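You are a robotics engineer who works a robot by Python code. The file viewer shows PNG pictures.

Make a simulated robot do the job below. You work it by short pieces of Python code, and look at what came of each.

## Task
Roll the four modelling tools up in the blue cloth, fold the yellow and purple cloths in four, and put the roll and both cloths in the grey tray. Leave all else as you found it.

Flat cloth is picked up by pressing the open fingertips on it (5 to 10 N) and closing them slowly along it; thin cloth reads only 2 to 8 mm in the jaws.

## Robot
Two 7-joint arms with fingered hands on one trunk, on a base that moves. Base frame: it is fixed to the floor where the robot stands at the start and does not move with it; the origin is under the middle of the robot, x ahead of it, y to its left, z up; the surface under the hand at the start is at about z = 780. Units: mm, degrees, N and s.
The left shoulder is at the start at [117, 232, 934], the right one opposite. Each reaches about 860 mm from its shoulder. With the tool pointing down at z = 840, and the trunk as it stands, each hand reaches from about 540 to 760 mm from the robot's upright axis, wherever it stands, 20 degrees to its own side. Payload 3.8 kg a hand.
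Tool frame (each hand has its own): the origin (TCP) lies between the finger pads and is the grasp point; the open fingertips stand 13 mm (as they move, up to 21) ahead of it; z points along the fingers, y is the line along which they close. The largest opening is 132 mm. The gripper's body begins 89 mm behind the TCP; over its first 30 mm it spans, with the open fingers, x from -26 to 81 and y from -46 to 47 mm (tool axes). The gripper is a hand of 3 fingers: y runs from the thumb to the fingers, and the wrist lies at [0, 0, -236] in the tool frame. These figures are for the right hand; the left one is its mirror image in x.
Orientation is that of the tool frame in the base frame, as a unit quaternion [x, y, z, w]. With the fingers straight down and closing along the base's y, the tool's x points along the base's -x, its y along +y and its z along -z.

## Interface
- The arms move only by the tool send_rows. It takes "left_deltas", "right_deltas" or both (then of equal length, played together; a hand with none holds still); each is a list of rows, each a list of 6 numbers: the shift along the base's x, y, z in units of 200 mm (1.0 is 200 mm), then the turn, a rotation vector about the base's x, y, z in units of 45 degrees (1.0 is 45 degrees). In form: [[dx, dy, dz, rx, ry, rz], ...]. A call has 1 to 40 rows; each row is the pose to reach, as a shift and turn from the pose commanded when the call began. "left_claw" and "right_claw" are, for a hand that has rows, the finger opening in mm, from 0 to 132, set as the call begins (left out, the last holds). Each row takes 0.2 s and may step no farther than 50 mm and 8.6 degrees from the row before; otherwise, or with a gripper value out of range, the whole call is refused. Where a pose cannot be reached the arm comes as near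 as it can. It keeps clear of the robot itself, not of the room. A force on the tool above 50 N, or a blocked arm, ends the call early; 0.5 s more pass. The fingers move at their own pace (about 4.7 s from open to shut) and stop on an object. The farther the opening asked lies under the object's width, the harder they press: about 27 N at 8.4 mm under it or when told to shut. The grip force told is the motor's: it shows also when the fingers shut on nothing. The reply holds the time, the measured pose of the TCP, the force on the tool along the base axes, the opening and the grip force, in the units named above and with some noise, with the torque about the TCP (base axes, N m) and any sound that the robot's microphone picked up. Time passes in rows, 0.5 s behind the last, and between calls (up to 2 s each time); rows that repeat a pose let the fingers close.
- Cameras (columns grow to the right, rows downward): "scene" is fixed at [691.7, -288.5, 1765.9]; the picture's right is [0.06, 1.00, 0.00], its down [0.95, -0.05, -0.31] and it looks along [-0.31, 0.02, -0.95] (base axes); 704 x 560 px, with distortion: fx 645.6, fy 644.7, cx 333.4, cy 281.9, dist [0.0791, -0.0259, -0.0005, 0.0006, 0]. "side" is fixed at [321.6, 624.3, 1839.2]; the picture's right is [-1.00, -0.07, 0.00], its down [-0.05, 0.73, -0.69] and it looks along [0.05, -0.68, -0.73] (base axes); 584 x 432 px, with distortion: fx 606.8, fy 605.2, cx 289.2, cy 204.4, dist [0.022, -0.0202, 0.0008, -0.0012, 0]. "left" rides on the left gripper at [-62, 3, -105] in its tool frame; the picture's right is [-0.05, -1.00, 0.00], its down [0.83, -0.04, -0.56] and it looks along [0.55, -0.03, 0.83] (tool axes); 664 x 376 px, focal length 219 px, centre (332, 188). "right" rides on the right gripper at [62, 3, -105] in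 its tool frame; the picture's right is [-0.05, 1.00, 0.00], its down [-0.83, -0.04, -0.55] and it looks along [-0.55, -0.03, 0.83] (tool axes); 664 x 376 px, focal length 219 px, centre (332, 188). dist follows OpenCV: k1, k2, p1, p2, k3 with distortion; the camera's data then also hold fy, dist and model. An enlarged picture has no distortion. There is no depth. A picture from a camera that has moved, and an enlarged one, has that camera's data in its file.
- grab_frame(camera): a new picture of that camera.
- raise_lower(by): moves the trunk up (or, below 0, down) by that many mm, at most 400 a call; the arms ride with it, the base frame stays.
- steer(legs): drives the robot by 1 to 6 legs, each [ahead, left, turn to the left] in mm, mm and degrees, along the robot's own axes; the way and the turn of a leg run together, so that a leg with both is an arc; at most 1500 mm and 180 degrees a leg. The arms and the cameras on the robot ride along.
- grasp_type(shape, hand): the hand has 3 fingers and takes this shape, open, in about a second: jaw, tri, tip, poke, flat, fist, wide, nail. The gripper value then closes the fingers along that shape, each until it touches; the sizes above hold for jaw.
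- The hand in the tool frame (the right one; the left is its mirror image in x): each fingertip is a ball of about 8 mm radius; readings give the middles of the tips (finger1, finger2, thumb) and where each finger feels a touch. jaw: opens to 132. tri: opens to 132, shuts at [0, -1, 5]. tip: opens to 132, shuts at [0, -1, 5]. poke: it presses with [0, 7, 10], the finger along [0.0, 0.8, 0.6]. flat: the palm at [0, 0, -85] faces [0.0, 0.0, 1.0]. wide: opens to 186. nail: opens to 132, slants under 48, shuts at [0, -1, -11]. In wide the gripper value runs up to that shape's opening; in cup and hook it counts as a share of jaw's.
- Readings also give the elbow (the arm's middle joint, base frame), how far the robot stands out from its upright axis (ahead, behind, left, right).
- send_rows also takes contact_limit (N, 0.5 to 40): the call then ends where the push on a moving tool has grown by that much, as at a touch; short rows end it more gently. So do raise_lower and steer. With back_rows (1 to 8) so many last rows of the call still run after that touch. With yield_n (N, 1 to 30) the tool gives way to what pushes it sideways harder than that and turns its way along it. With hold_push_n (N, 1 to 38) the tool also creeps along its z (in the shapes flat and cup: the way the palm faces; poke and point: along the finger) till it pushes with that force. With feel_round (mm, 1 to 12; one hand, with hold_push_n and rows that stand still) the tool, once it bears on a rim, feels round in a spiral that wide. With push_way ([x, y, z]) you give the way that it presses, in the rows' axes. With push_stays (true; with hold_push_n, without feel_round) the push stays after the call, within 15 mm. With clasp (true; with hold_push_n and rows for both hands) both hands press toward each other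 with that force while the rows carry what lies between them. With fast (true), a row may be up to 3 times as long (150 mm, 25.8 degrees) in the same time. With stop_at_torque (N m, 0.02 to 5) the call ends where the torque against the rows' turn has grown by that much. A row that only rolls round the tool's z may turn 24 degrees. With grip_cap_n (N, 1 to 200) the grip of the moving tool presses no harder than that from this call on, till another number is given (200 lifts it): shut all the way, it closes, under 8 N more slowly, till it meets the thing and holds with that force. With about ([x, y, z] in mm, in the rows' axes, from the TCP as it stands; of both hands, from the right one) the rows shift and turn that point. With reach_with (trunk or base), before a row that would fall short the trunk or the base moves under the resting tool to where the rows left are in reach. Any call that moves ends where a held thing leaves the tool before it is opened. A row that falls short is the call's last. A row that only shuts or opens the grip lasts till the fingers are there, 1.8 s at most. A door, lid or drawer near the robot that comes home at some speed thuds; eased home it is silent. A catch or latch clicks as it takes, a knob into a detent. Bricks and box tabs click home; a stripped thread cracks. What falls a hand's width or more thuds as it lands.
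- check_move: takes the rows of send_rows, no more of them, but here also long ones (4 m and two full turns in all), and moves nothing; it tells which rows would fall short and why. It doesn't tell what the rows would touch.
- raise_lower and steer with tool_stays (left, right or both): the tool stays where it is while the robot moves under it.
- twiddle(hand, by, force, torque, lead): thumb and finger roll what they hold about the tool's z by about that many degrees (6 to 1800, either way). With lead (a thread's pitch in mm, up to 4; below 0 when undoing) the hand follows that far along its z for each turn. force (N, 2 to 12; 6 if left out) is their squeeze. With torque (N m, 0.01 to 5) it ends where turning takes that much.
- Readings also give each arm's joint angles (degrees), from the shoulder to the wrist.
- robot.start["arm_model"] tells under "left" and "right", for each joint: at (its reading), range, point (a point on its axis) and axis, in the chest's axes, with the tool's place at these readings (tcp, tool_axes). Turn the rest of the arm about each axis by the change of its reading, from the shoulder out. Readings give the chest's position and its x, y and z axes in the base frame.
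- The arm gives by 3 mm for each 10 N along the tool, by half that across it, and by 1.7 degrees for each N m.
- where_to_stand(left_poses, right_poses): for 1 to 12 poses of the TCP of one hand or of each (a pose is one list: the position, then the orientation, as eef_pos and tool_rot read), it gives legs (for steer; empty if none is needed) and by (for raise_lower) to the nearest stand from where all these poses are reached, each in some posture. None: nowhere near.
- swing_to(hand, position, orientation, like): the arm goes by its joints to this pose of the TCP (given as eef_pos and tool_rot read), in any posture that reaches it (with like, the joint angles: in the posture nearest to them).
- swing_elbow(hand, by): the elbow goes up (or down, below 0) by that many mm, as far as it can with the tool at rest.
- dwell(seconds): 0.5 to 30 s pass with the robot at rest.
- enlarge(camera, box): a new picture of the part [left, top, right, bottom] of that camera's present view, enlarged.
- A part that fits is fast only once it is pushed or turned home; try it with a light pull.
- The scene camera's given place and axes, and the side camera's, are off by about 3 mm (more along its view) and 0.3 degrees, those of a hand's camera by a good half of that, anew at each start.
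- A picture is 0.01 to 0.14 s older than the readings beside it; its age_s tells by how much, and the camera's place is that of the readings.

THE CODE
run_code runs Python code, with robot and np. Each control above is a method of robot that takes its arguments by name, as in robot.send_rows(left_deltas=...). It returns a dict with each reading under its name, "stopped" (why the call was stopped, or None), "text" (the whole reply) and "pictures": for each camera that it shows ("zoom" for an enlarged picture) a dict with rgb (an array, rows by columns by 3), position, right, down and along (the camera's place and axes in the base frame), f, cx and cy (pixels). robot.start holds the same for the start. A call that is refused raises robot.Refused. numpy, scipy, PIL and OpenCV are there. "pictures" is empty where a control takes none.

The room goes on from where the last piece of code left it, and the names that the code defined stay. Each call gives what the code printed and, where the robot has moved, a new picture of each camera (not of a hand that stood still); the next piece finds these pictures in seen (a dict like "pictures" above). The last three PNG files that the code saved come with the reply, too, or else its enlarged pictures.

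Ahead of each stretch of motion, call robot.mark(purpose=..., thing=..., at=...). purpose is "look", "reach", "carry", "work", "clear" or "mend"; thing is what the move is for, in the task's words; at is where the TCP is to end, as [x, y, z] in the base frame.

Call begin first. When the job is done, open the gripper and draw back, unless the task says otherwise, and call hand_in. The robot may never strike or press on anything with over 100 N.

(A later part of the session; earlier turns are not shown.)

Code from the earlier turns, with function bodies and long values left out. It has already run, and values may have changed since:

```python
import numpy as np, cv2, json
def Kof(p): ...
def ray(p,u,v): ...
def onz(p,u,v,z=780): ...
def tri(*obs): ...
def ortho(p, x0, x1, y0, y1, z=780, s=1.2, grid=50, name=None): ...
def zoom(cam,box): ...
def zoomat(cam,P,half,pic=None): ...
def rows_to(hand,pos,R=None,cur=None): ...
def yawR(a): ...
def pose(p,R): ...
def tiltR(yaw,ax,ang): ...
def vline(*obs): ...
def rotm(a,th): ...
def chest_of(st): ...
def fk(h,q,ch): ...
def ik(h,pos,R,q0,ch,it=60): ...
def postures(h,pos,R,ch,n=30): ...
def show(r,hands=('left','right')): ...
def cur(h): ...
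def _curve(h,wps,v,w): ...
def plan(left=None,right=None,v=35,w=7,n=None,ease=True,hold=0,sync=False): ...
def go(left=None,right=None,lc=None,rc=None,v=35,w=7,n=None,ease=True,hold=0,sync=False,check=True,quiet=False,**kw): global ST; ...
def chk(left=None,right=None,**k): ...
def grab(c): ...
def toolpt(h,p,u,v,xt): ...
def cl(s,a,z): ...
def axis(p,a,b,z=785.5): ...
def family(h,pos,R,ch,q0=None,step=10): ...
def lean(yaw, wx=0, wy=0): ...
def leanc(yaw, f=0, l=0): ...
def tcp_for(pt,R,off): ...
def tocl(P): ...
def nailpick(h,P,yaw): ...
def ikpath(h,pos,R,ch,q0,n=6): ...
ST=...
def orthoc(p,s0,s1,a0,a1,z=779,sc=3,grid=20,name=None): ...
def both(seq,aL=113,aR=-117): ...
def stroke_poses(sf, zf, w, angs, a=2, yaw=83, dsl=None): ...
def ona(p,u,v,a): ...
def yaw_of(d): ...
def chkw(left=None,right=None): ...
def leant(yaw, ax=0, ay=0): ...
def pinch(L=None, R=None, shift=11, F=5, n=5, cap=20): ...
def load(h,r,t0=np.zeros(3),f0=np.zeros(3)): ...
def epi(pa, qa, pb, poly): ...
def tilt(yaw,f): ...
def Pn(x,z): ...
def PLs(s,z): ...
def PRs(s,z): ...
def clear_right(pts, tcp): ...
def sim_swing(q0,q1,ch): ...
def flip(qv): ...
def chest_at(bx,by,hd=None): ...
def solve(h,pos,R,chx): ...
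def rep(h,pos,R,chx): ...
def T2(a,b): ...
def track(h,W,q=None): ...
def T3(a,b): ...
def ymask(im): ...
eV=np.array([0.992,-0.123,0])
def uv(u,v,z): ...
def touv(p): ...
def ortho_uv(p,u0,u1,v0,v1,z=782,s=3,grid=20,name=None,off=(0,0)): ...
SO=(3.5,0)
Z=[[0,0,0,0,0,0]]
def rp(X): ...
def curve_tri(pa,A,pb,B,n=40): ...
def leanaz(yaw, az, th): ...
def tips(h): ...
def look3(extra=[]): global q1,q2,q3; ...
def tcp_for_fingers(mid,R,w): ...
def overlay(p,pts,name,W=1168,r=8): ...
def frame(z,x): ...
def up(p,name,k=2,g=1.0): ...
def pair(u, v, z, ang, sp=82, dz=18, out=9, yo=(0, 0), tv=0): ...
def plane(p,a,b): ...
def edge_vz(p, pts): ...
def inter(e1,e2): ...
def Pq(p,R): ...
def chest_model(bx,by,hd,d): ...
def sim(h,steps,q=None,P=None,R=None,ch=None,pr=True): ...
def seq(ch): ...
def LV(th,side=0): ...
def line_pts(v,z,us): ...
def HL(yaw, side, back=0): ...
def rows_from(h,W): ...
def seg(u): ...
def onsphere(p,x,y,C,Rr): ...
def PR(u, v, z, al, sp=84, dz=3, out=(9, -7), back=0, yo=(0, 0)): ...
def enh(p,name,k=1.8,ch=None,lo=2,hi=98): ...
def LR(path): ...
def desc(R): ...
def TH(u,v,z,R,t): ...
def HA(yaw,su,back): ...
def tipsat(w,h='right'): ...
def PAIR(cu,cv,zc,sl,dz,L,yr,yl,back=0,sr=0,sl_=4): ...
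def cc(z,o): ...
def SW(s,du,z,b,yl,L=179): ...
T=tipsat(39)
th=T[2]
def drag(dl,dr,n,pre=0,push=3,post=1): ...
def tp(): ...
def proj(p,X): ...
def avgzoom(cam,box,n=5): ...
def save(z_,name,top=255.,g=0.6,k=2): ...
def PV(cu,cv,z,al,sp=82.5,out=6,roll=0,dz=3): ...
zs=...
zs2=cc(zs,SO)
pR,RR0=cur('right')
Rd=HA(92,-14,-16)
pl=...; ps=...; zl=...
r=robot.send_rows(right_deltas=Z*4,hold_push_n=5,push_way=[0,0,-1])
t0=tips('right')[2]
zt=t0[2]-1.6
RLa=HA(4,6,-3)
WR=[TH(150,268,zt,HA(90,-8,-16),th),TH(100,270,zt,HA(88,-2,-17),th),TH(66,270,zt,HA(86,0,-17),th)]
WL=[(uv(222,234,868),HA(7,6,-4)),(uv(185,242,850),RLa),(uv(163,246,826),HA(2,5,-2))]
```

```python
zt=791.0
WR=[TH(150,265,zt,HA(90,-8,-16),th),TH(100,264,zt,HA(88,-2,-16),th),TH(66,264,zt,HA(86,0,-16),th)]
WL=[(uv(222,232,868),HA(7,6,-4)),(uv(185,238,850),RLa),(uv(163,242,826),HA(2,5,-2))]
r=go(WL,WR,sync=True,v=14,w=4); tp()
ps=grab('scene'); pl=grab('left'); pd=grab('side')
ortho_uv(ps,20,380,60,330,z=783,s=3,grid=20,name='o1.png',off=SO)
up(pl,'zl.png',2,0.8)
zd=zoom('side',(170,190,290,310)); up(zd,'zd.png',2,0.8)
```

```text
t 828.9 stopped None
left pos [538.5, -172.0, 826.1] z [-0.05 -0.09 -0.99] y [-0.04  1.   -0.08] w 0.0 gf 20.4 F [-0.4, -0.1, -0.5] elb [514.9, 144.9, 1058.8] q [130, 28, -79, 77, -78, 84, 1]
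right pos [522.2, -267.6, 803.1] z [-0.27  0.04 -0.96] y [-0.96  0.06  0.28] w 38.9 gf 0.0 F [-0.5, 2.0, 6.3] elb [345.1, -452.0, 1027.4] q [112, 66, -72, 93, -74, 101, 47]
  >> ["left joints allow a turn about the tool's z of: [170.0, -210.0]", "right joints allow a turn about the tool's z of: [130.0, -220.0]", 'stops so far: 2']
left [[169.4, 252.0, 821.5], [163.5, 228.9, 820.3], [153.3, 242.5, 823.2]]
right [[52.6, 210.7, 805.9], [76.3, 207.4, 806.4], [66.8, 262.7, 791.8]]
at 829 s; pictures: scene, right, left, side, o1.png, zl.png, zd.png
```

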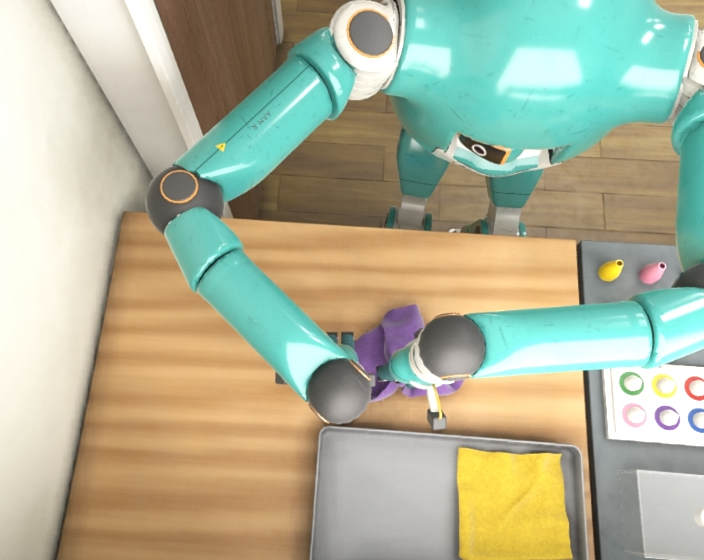

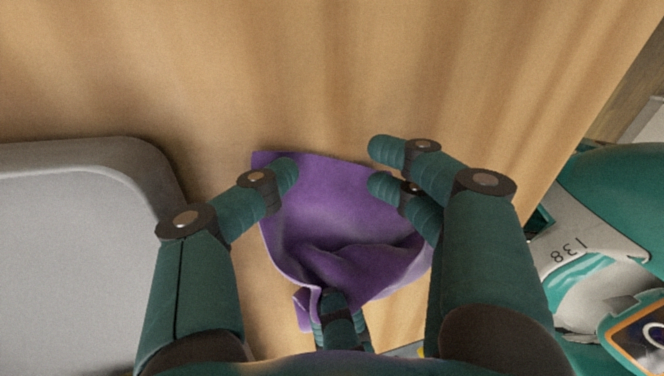

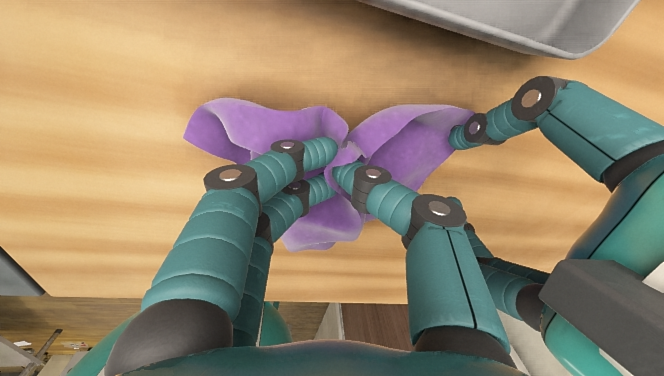

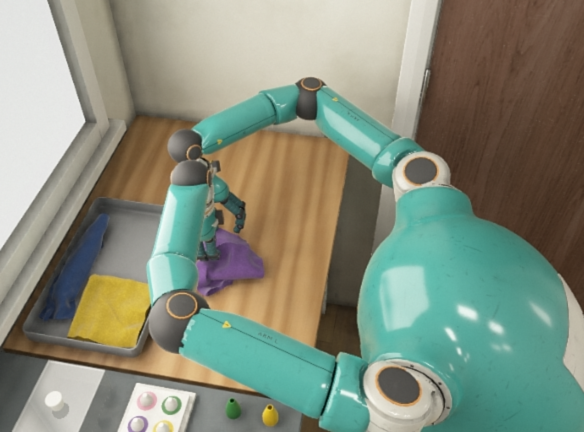

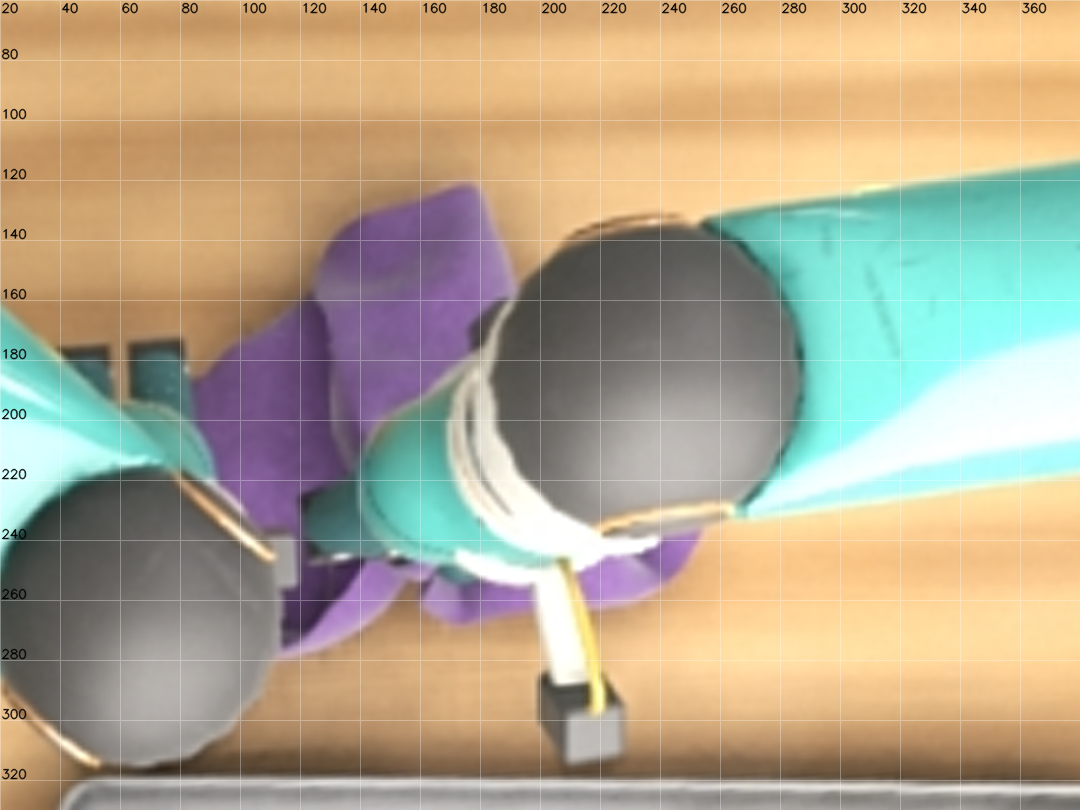

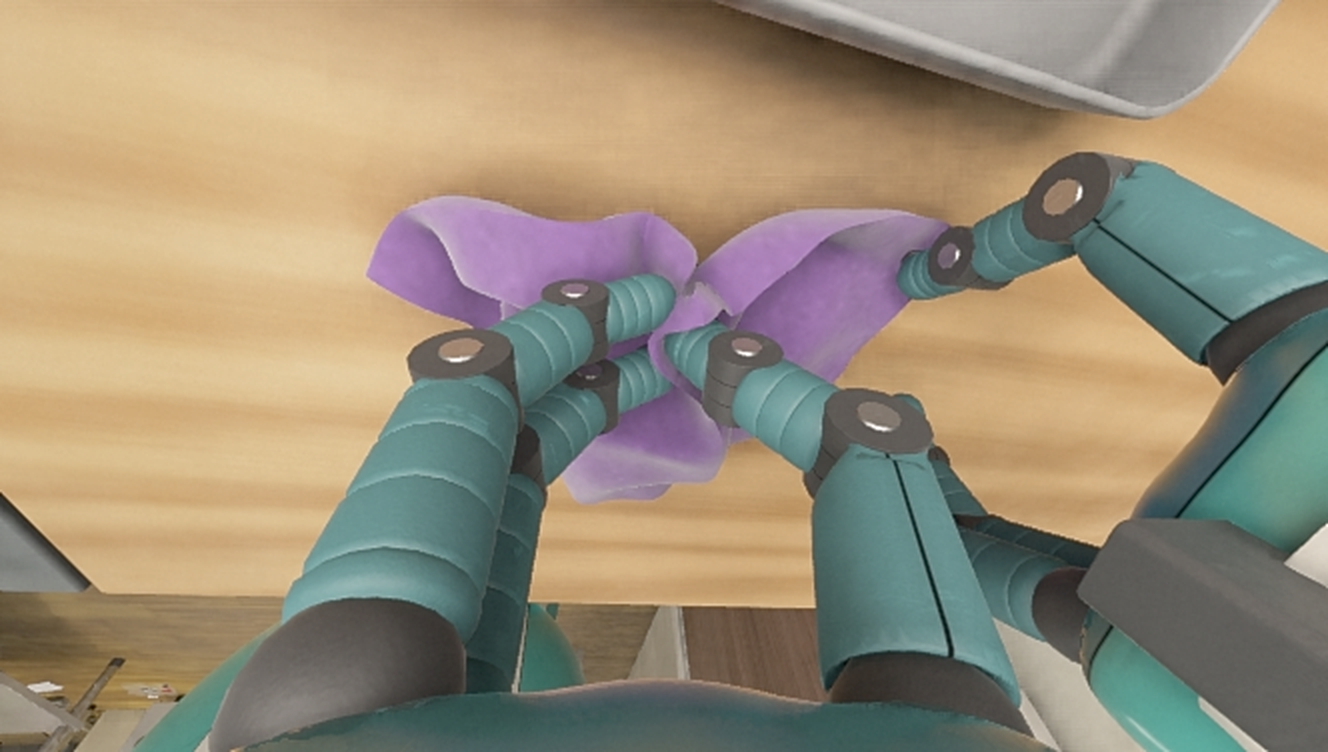

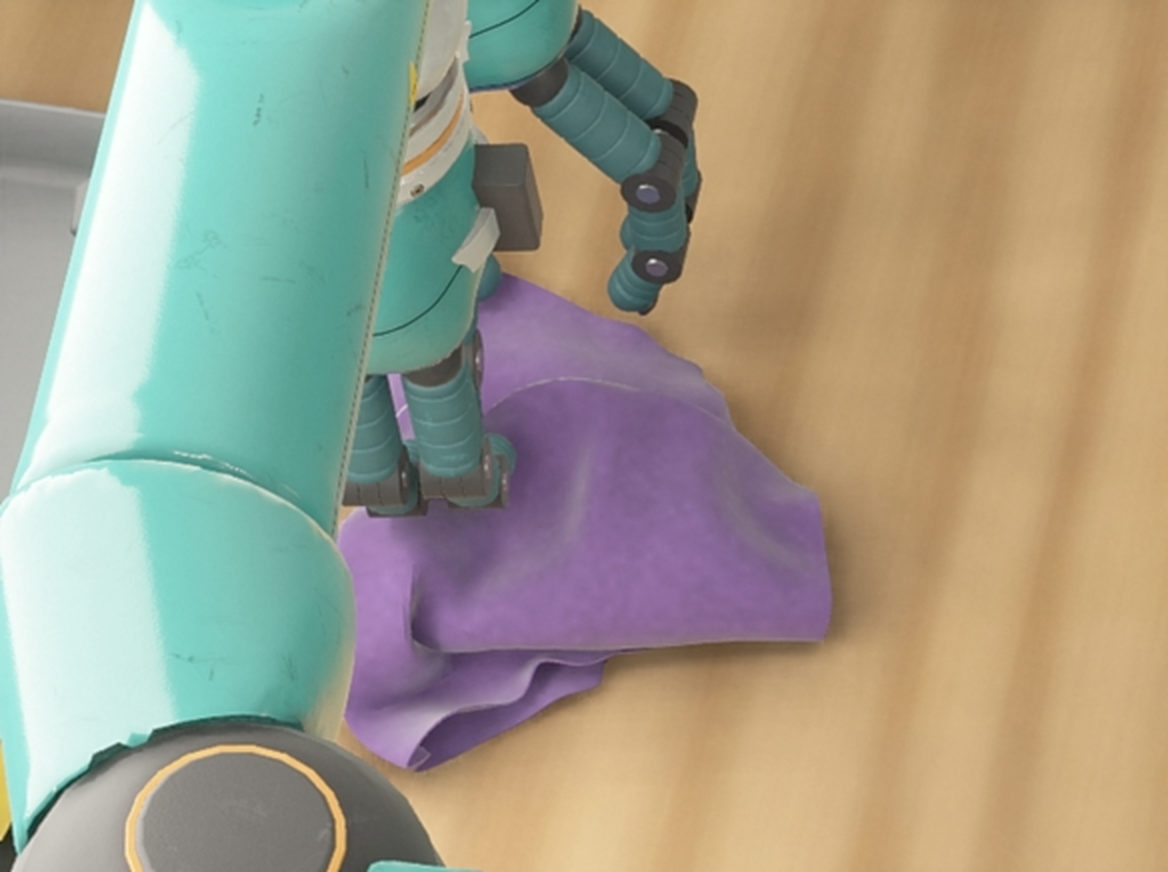

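```python
pL,RL0=cur('left')
r=robot.send_rows(left_deltas=Z*5,left_claw=39); ST.update(r)
WL=[(pL+[0,0,40],RL0),(uv(195,238,868),HA(3,10,0)),(uv(222,236,848),HA(4,16,0))]
robot.mark(purpose='mend',thing='purple cloth',at=[float(x) for x in uv(222,236,797)])
r=go(WL,None,v=25)
ps=grab('scene'); pl=grab('left'); pd=grab('side')
ortho_uv(ps,20,380,60,330,z=783,s=3,grid=20,name='o1.png',off=SO)
zl=zoom('left',(170,30,500,270)); up(zl,'zl.png',2,0.8)
zd=zoom('side',(180,210,280,310)); up(zd,'zd.png',2,0.8)
```

```text
t 832.9 stopped None
left pos [540.5, -112.7, 847.9] z [-0.03 -0.27 -0.96] y [-0.07  0.96 -0.27] w 38.9 gf 0.0 F [-0.4, 0.0, -0.7] elb [529.0, 249.9, 1058.0] q [125, 46, -74, 99, -80, 76, 6]
  >> ["left joints allow a turn about the tool's z of: [170.0, -170.0]", 'stops so far: 2']
at 833 s; pictures: scene, left, side, o1.png, zl.png, zd.png
```

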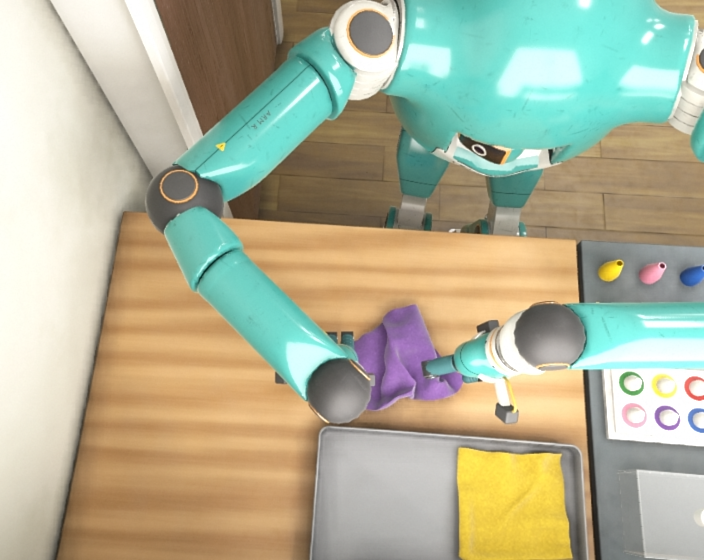

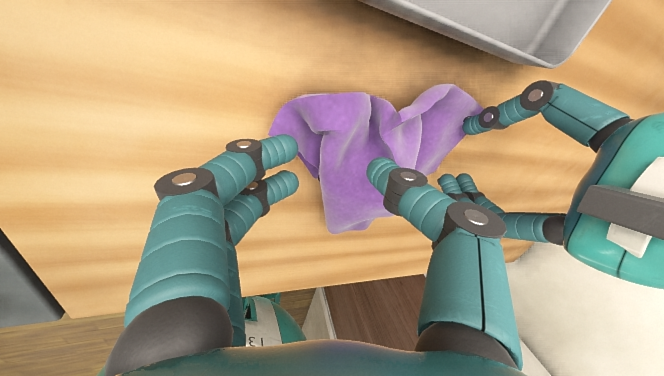

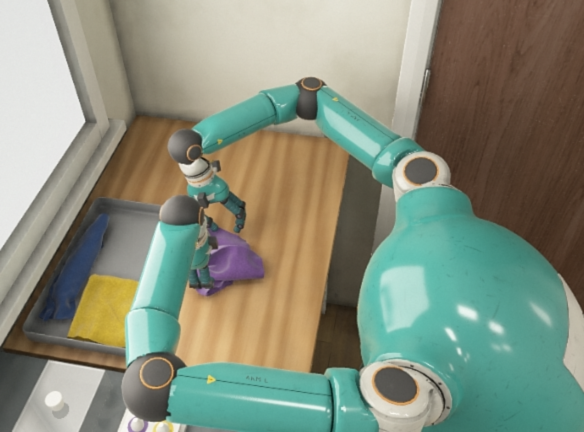

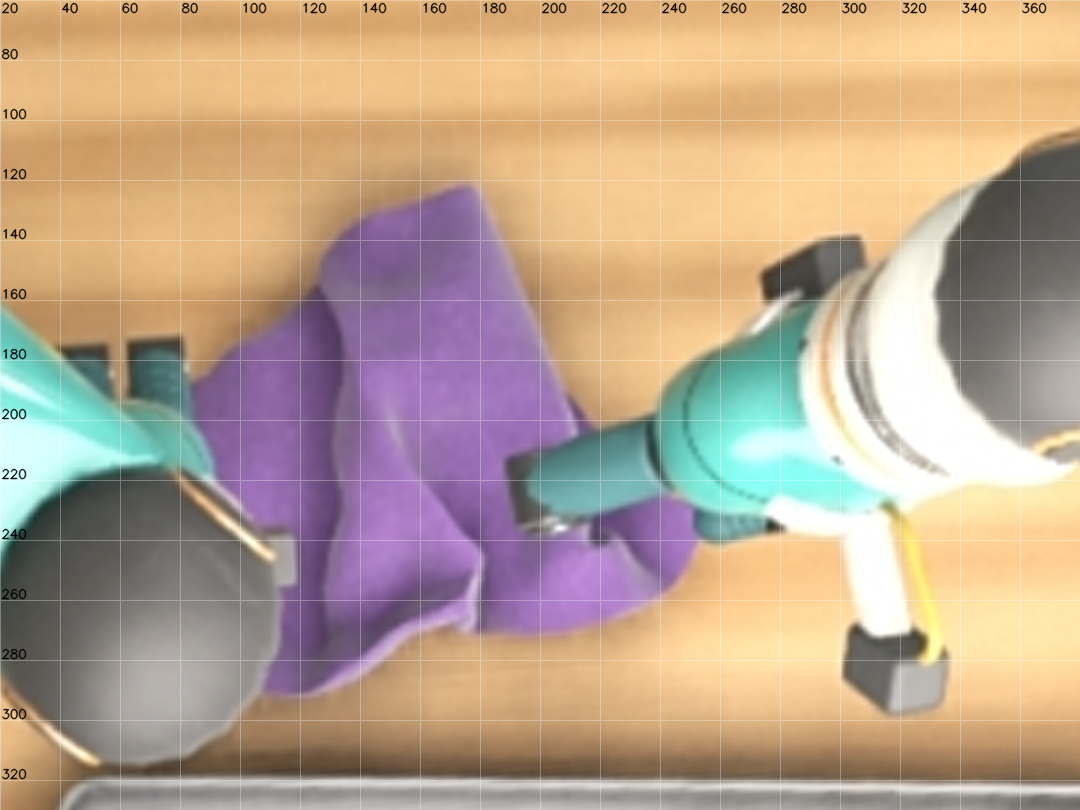

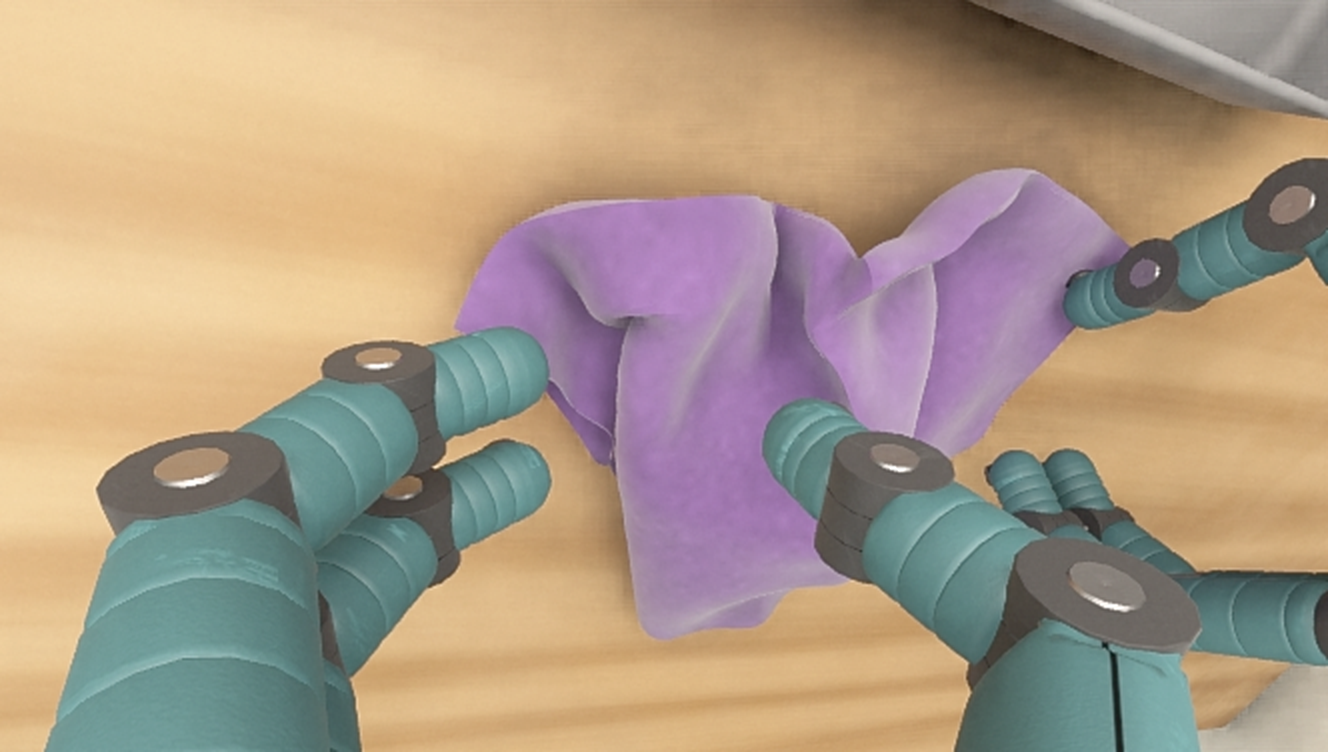

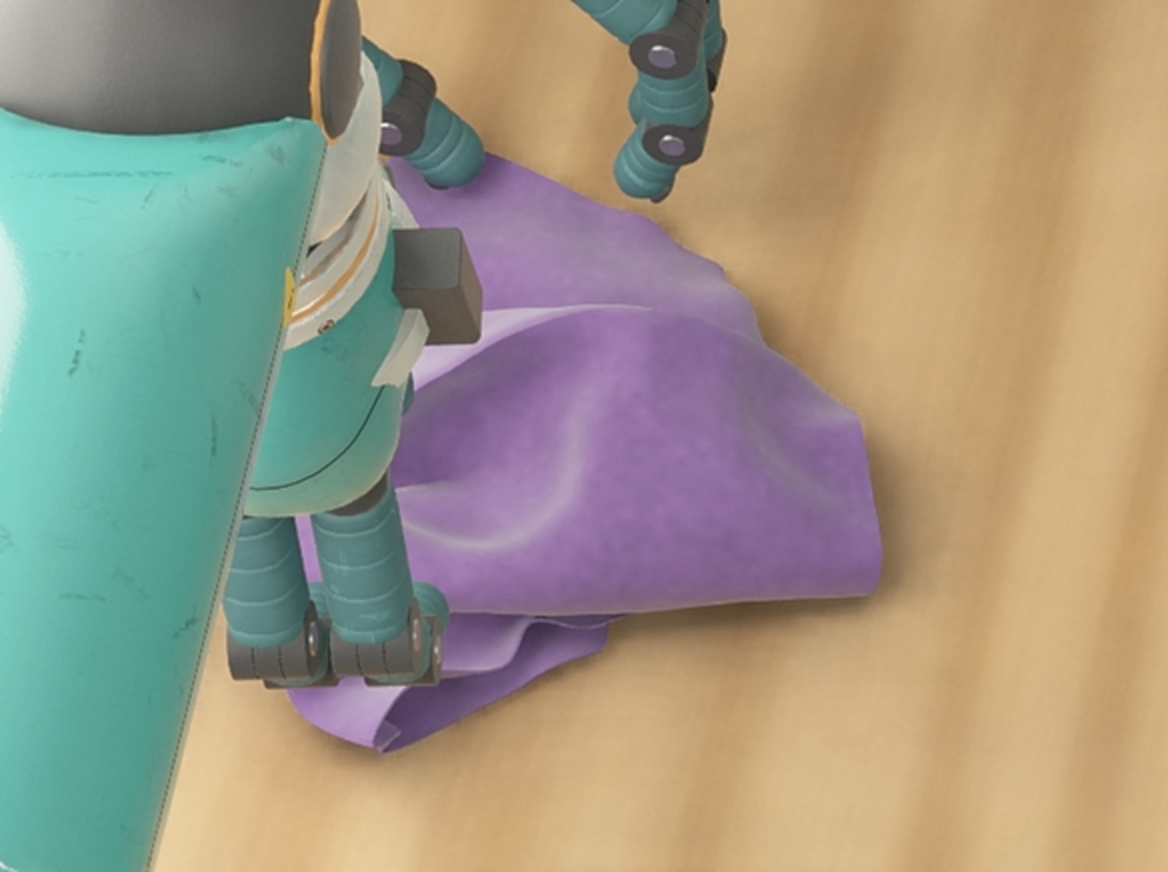

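```python
Rl=HA(4,16,-12); f_far=max(T[:2],key=lambda t:Rl.apply(t)@eV); print(f_far,[round(float(Rl.apply(t)[2]),1) for t in T])
WL=[TH(242,242,815,Rl,f_far),TH(241.5,242,790,Rl,f_far)]
r=go(WL,None,v=15,quiet=True)
r=robot.send_rows(left_deltas=Z*3,hold_push_n=3.5,push_way=[0,0,-1]); ST.update(r); show(r,['left'])
r=drag((84,-6),None,10,pre=1,push=3.5,post=0); tp()
ps=grab('scene'); pl=grab('left'); pd=grab('side')
ortho_uv(ps,20,380,60,330,z=783,s=3,grid=20,name='o1.png',off=SO)
up(pl,'zl.png',2,0.8)
zd=zoom('side',(170,200,290,340)); up(zd,'zd.png',2,0.8)
```

```text
[-12.   27.8   5. ] [-8.0, -14.1, 2.4]
t 835.4 stopped None
left pos [541.7, -120.5, 800.2] z [-0.24 -0.25 -0.94] y [-0.1   0.97 -0.23] w 38.9 gf 0.0 F [-0.8, 1.0, 3.6] elb [532.0, 228.9, 1017.2] q [119, 40, -74, 86, -73, 78, -4]
t 838.1 stopped None
left pos [546.3, -37.4, 801.7] z [-0.24 -0.25 -0.94] y [-0.1   0.97 -0.23] w 39.2 gf 0.0 F [-0.5, -1.3, 3.4] elb [524.8, 310.1, 1017.1] q [115, 54, -72, 98, -72, 79, -7]
left [[323.7, 236.8, 787.2], [320.4, 212.8, 792.7], [269.2, 237.7, 805.2]]
right [[52.1, 210.7, 805.9], [75.8, 207.3, 806.4], [66.6, 263.3, 792.0]]
at 838 s; pictures: scene, left, side, o1.png, zl.png, zd.png
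```

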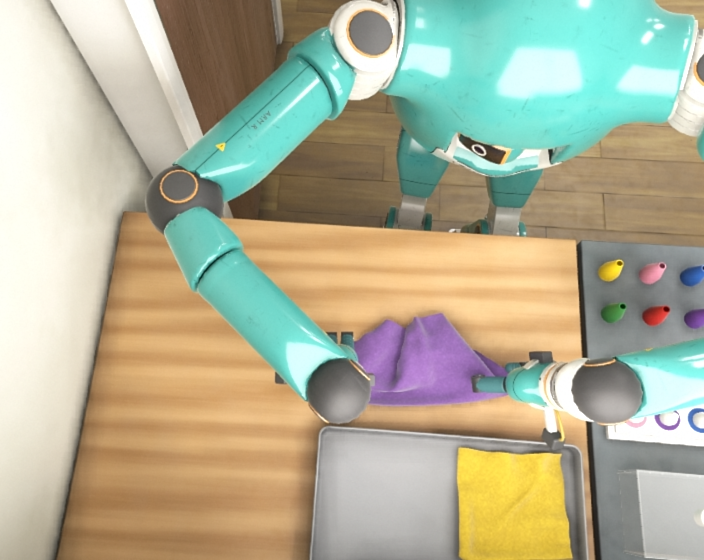

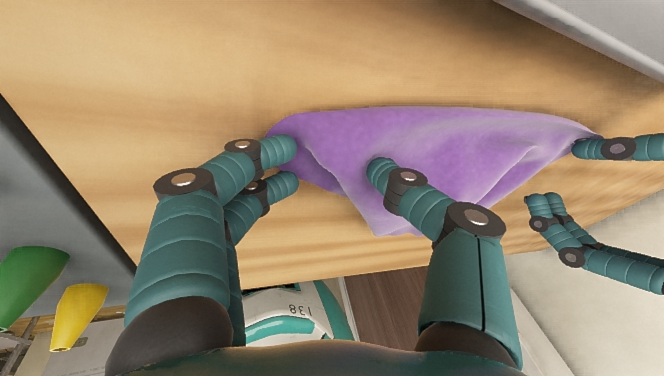

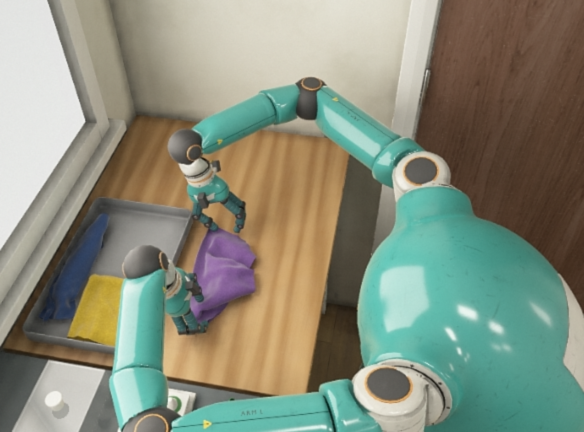

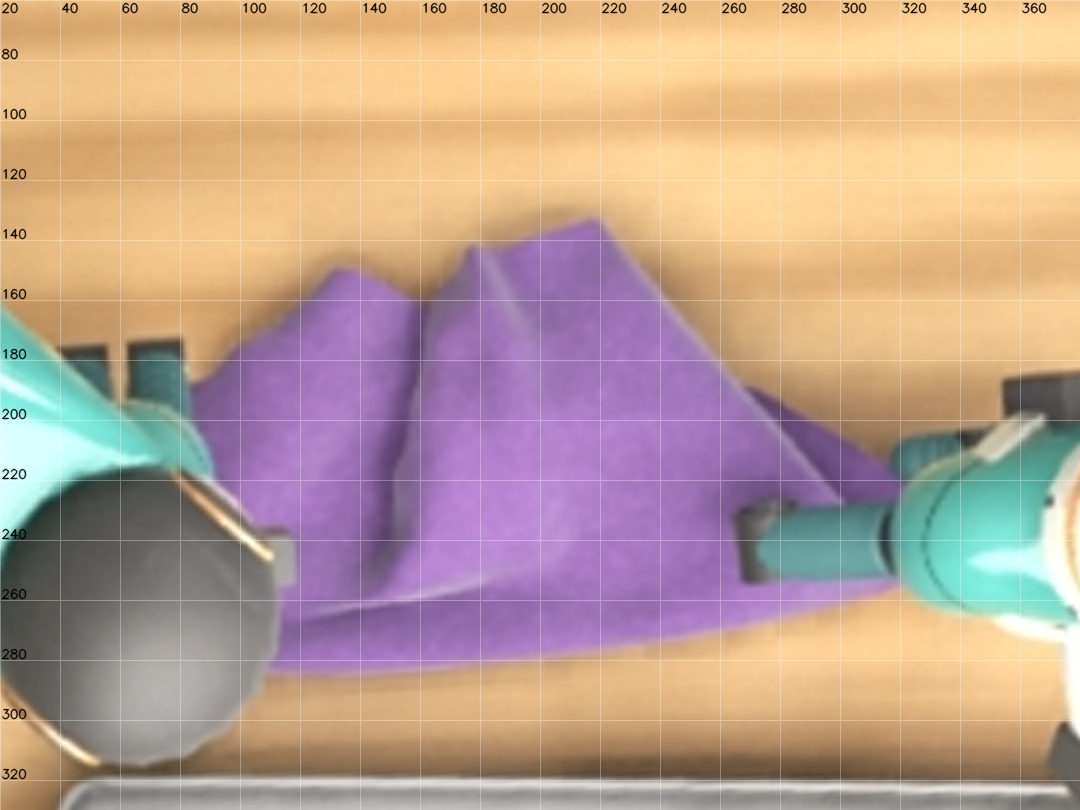

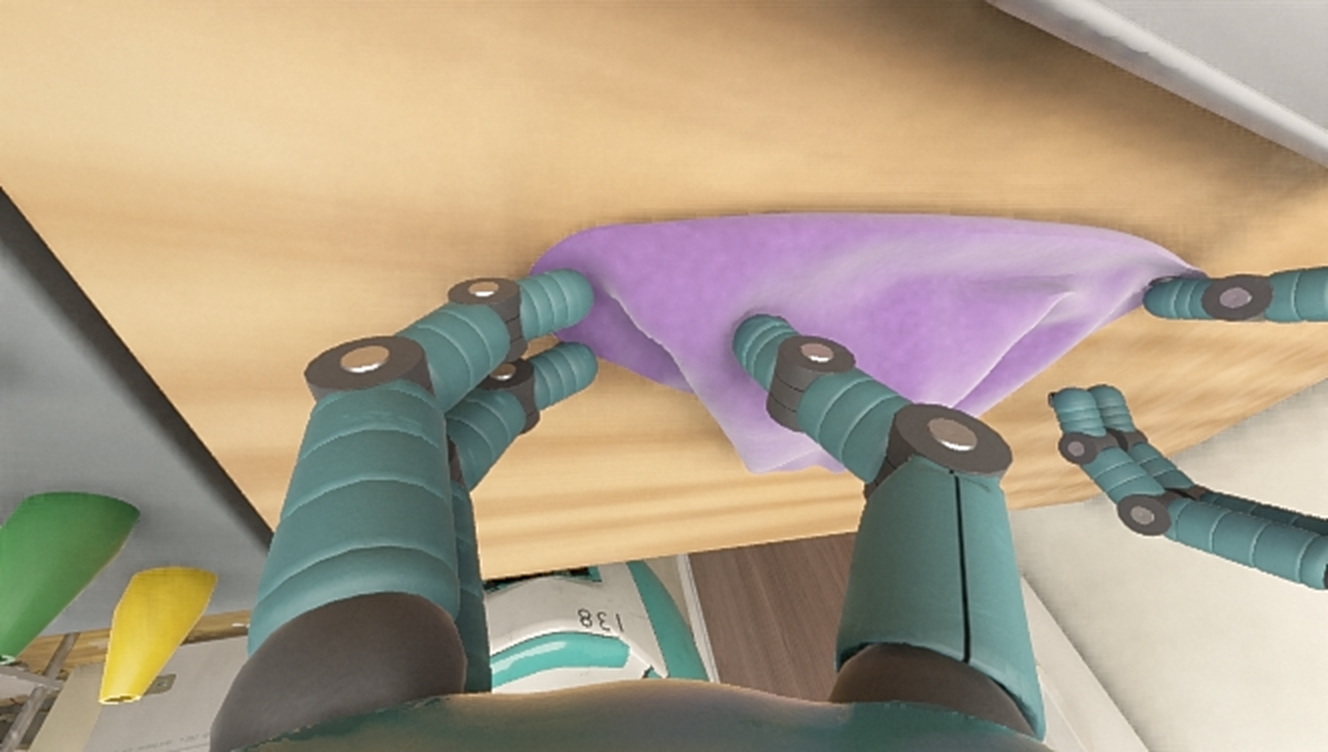

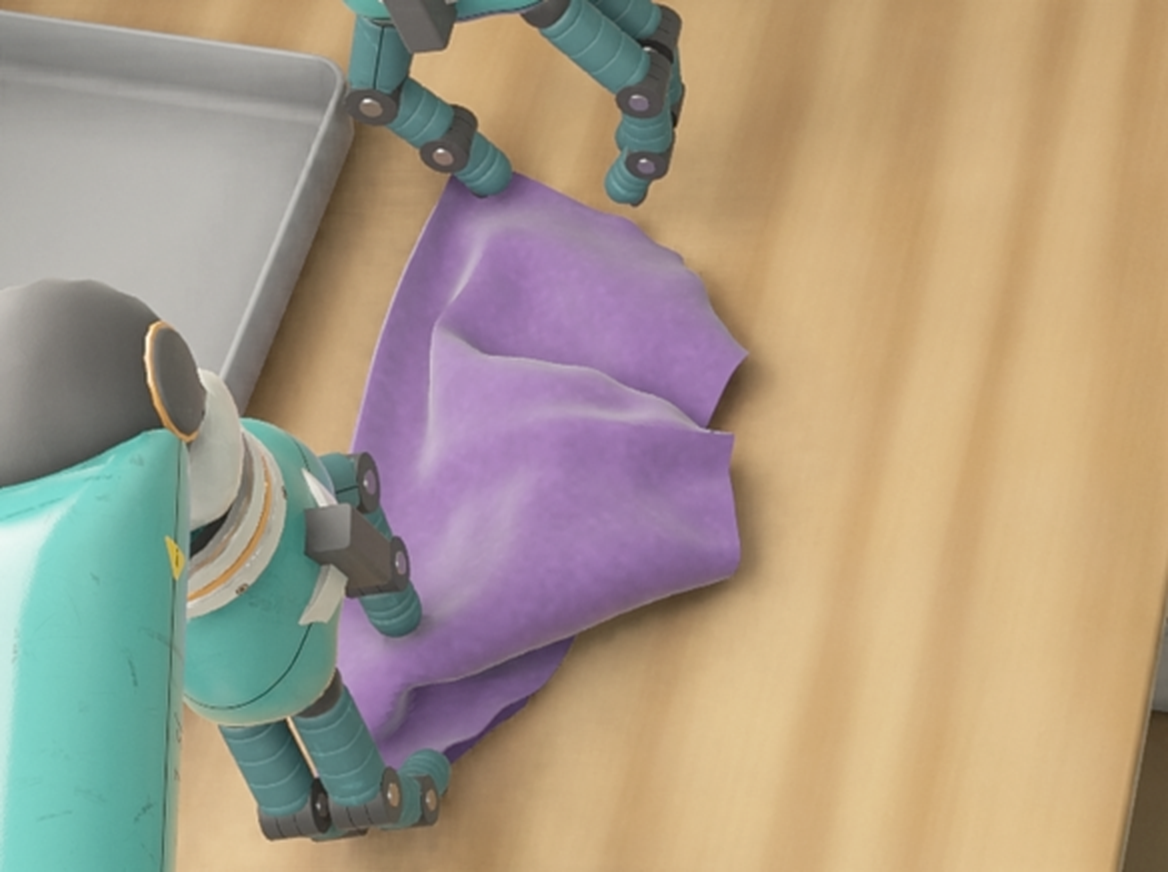

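```python
pr=grab('right'); pl=grab('left')
ortho_uv(pr,30,190,180,310,z=785,s=6,grid=10,name='o1.png')
ortho_uv(pl,220,360,180,290,z=787,s=7,grid=10,name='o2.png')
zl=zoom('left',(230,80,420,230)); up(zl,'zl.png',2,0.8)
```

```text
at 838 s; pictures: o1.png, o2.png, zl.png
```

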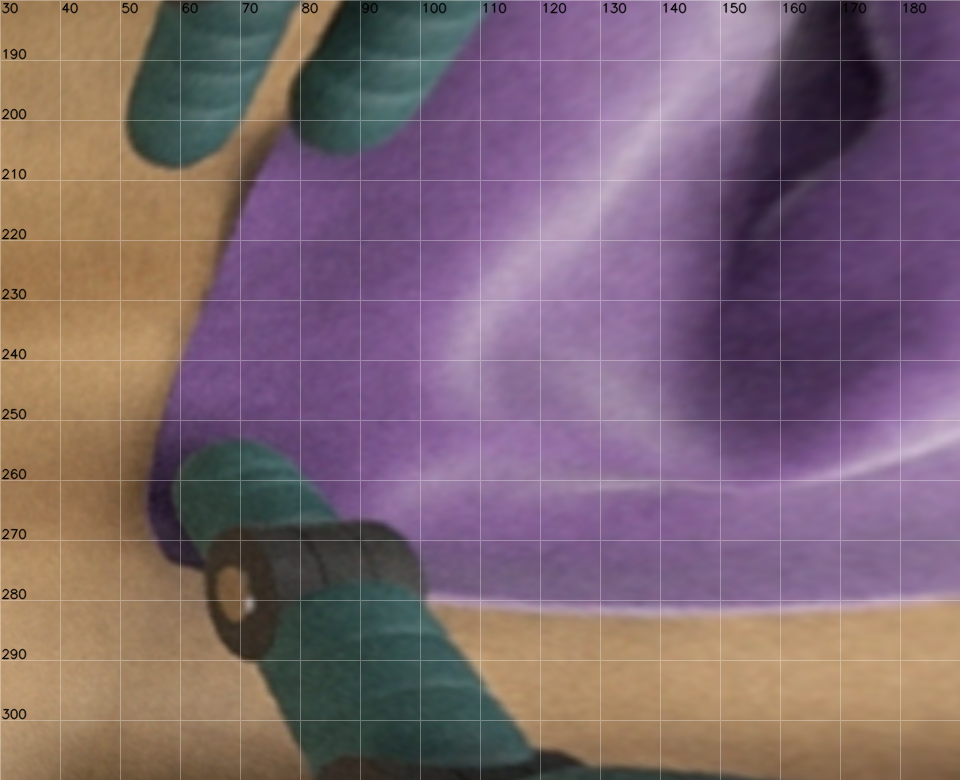

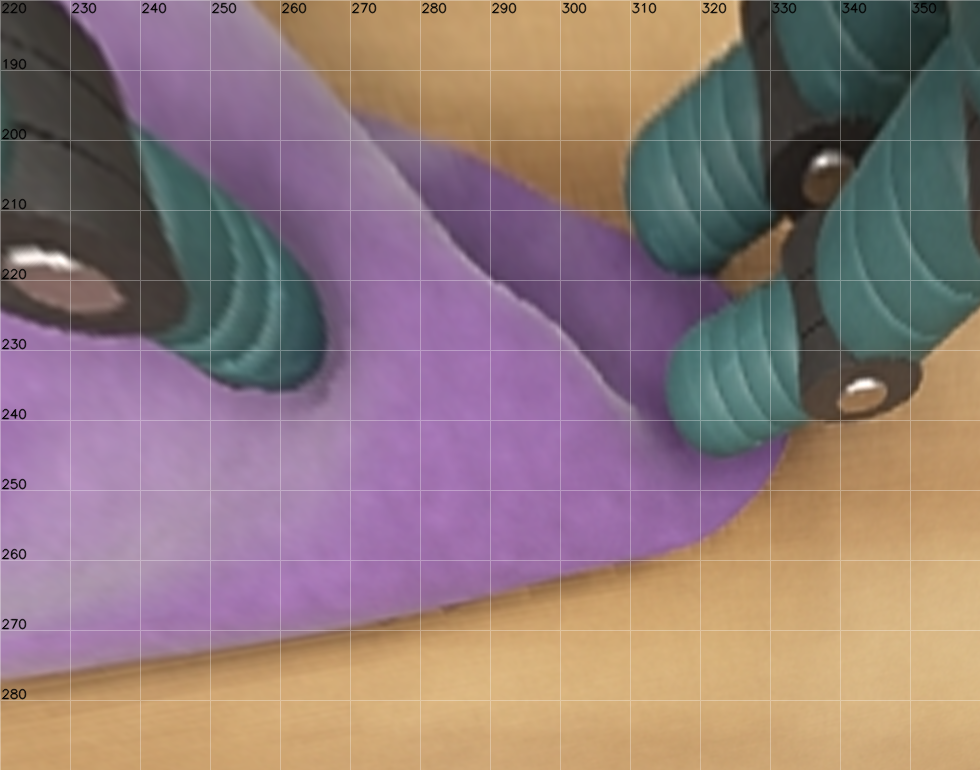

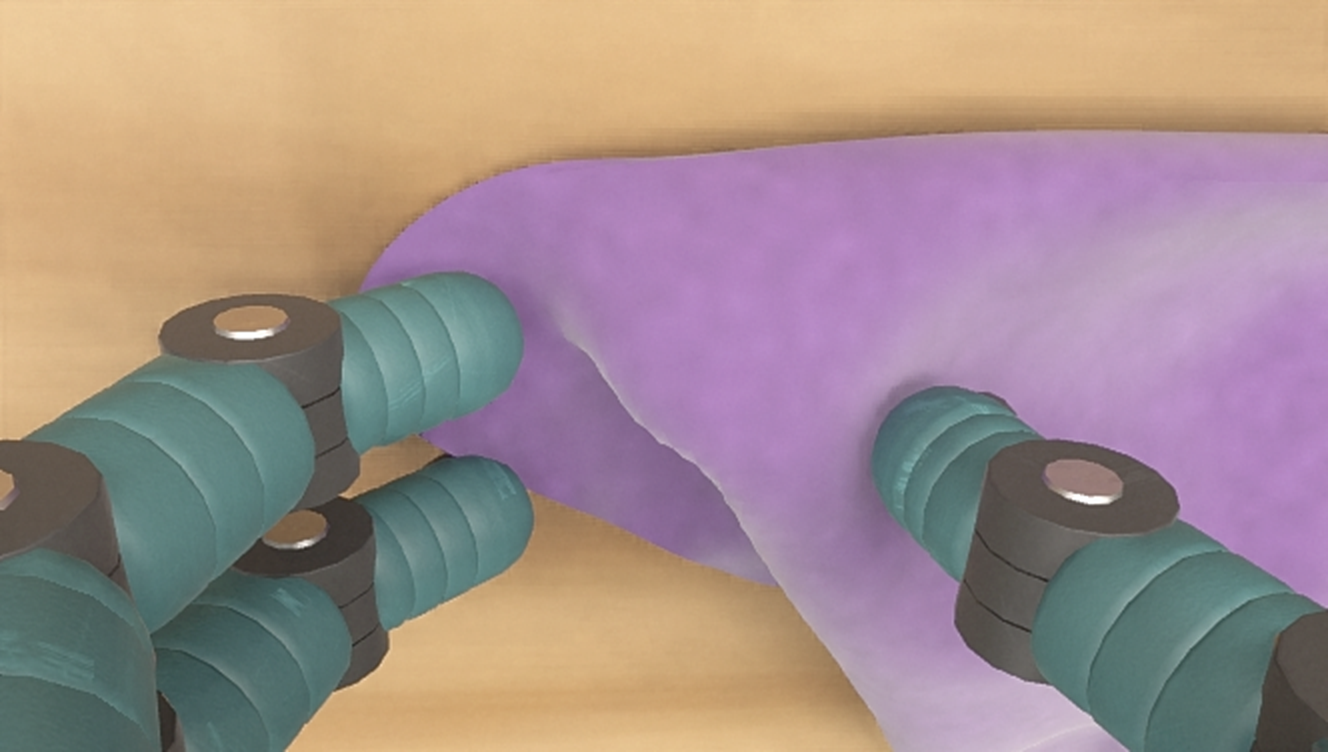

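```python
T26=tipsat(26)
RLq=HA(-1,0,1.5); RRq=HA(-14,0,1.5)
fnL=min(T26[:2],key=lambda t:RLq.apply(t)@eV)
pL,RL0=cur('left'); pR,RR0=cur('right')
WL=[(pL+[0,0,16],RL0),TH(322,243,812,RLq,fnL),TH(322,243,790,RLq,fnL)]
WR=[(pR+[0,0,18],RR0),(uv(76,254,828),HA(36,0,-6)),TH(64,267,812,RRq,T26[2]),TH(64,267,792.5,RRq,T26[2])]
WL=[WL[0],(0.5*(WL[0][0]+WL[1][0])+[0,0,4],HA(1,7,-5)),WL[1],WL[2]]
track('right',WR)
if chkw(WL,WR):
    robot.mark(purpose='mend',thing='purple cloth',at=[float(x) for x in WR[-1][0]])
    r=go(WL[:3],WR[:3],lc=26,rc=26,sync=True,v=25); tp()
    pr=grab('right'); pl=grab('left')
    ortho_uv(pr,30,190,180,310,z=785,s=6,grid=10,name='o1.png')
    ortho_uv(pl,220,360,180,290,z=787,s=7,grid=10,name='o2.png')
```

```text
r [ 522. -268.  821.] err 0.0 [114, 66, -71, 92, -73, 102, 47] elb [ 344. -451. 1036.] clr 150
r [ 540. -260.  828.] err 0.0 [118, 69, -74, 98, -77, 95, 100] elb [ 337. -456. 1053.] clr 144
r [ 557. -252.  816.] err 0.0 [119, 69, -77, 103, -83, 88, 153] elb [ 334. -458. 1056.] clr 142
r [ 557. -252.  797.] err 0.0 [117, 69, -78, 103, -85, 86, 153] elb [ 335. -458. 1048.] clr 143
every row is in reach
t 842.1 stopped None
left pos [571.2, -35.4, 814.9] z [ 0.02  0.   -1.  ] y [0.02 1.   0.  ] w 26.6 gf 0.1 F [-0.6, 0.1, -0.8] elb [527.9, 260.1, 1058.1] q [125, 48, -79, 98, -83, 88, -3]
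right pos [556.3, -253.7, 813.4] z [ 0.03  0.   -1.  ] y [0.24 0.97 0.01] w 25.2 gf 0.0 F [-0.7, 0.2, -0.5] elb [333.1, -459.8, 1053.0] q [118, 70, -76, 103, -83, 87, 153]
  >> ["left joints allow a turn about the tool's z of: [170.0, -200.0]", "right joints allow a turn about the tool's z of: [20.0, -320.0]", 'stops so far: 2']
left [[323.8, 267.3, 810.2], [321.0, 242.2, 809.2], [280.3, 258.4, 810.4]]
right [[105.2, 259.9, 809.1], [103.6, 284.1, 807.9], [62.0, 266.4, 809.0]]
at 842 s; pictures: scene, right, left, side, o1.png, o2.png
```

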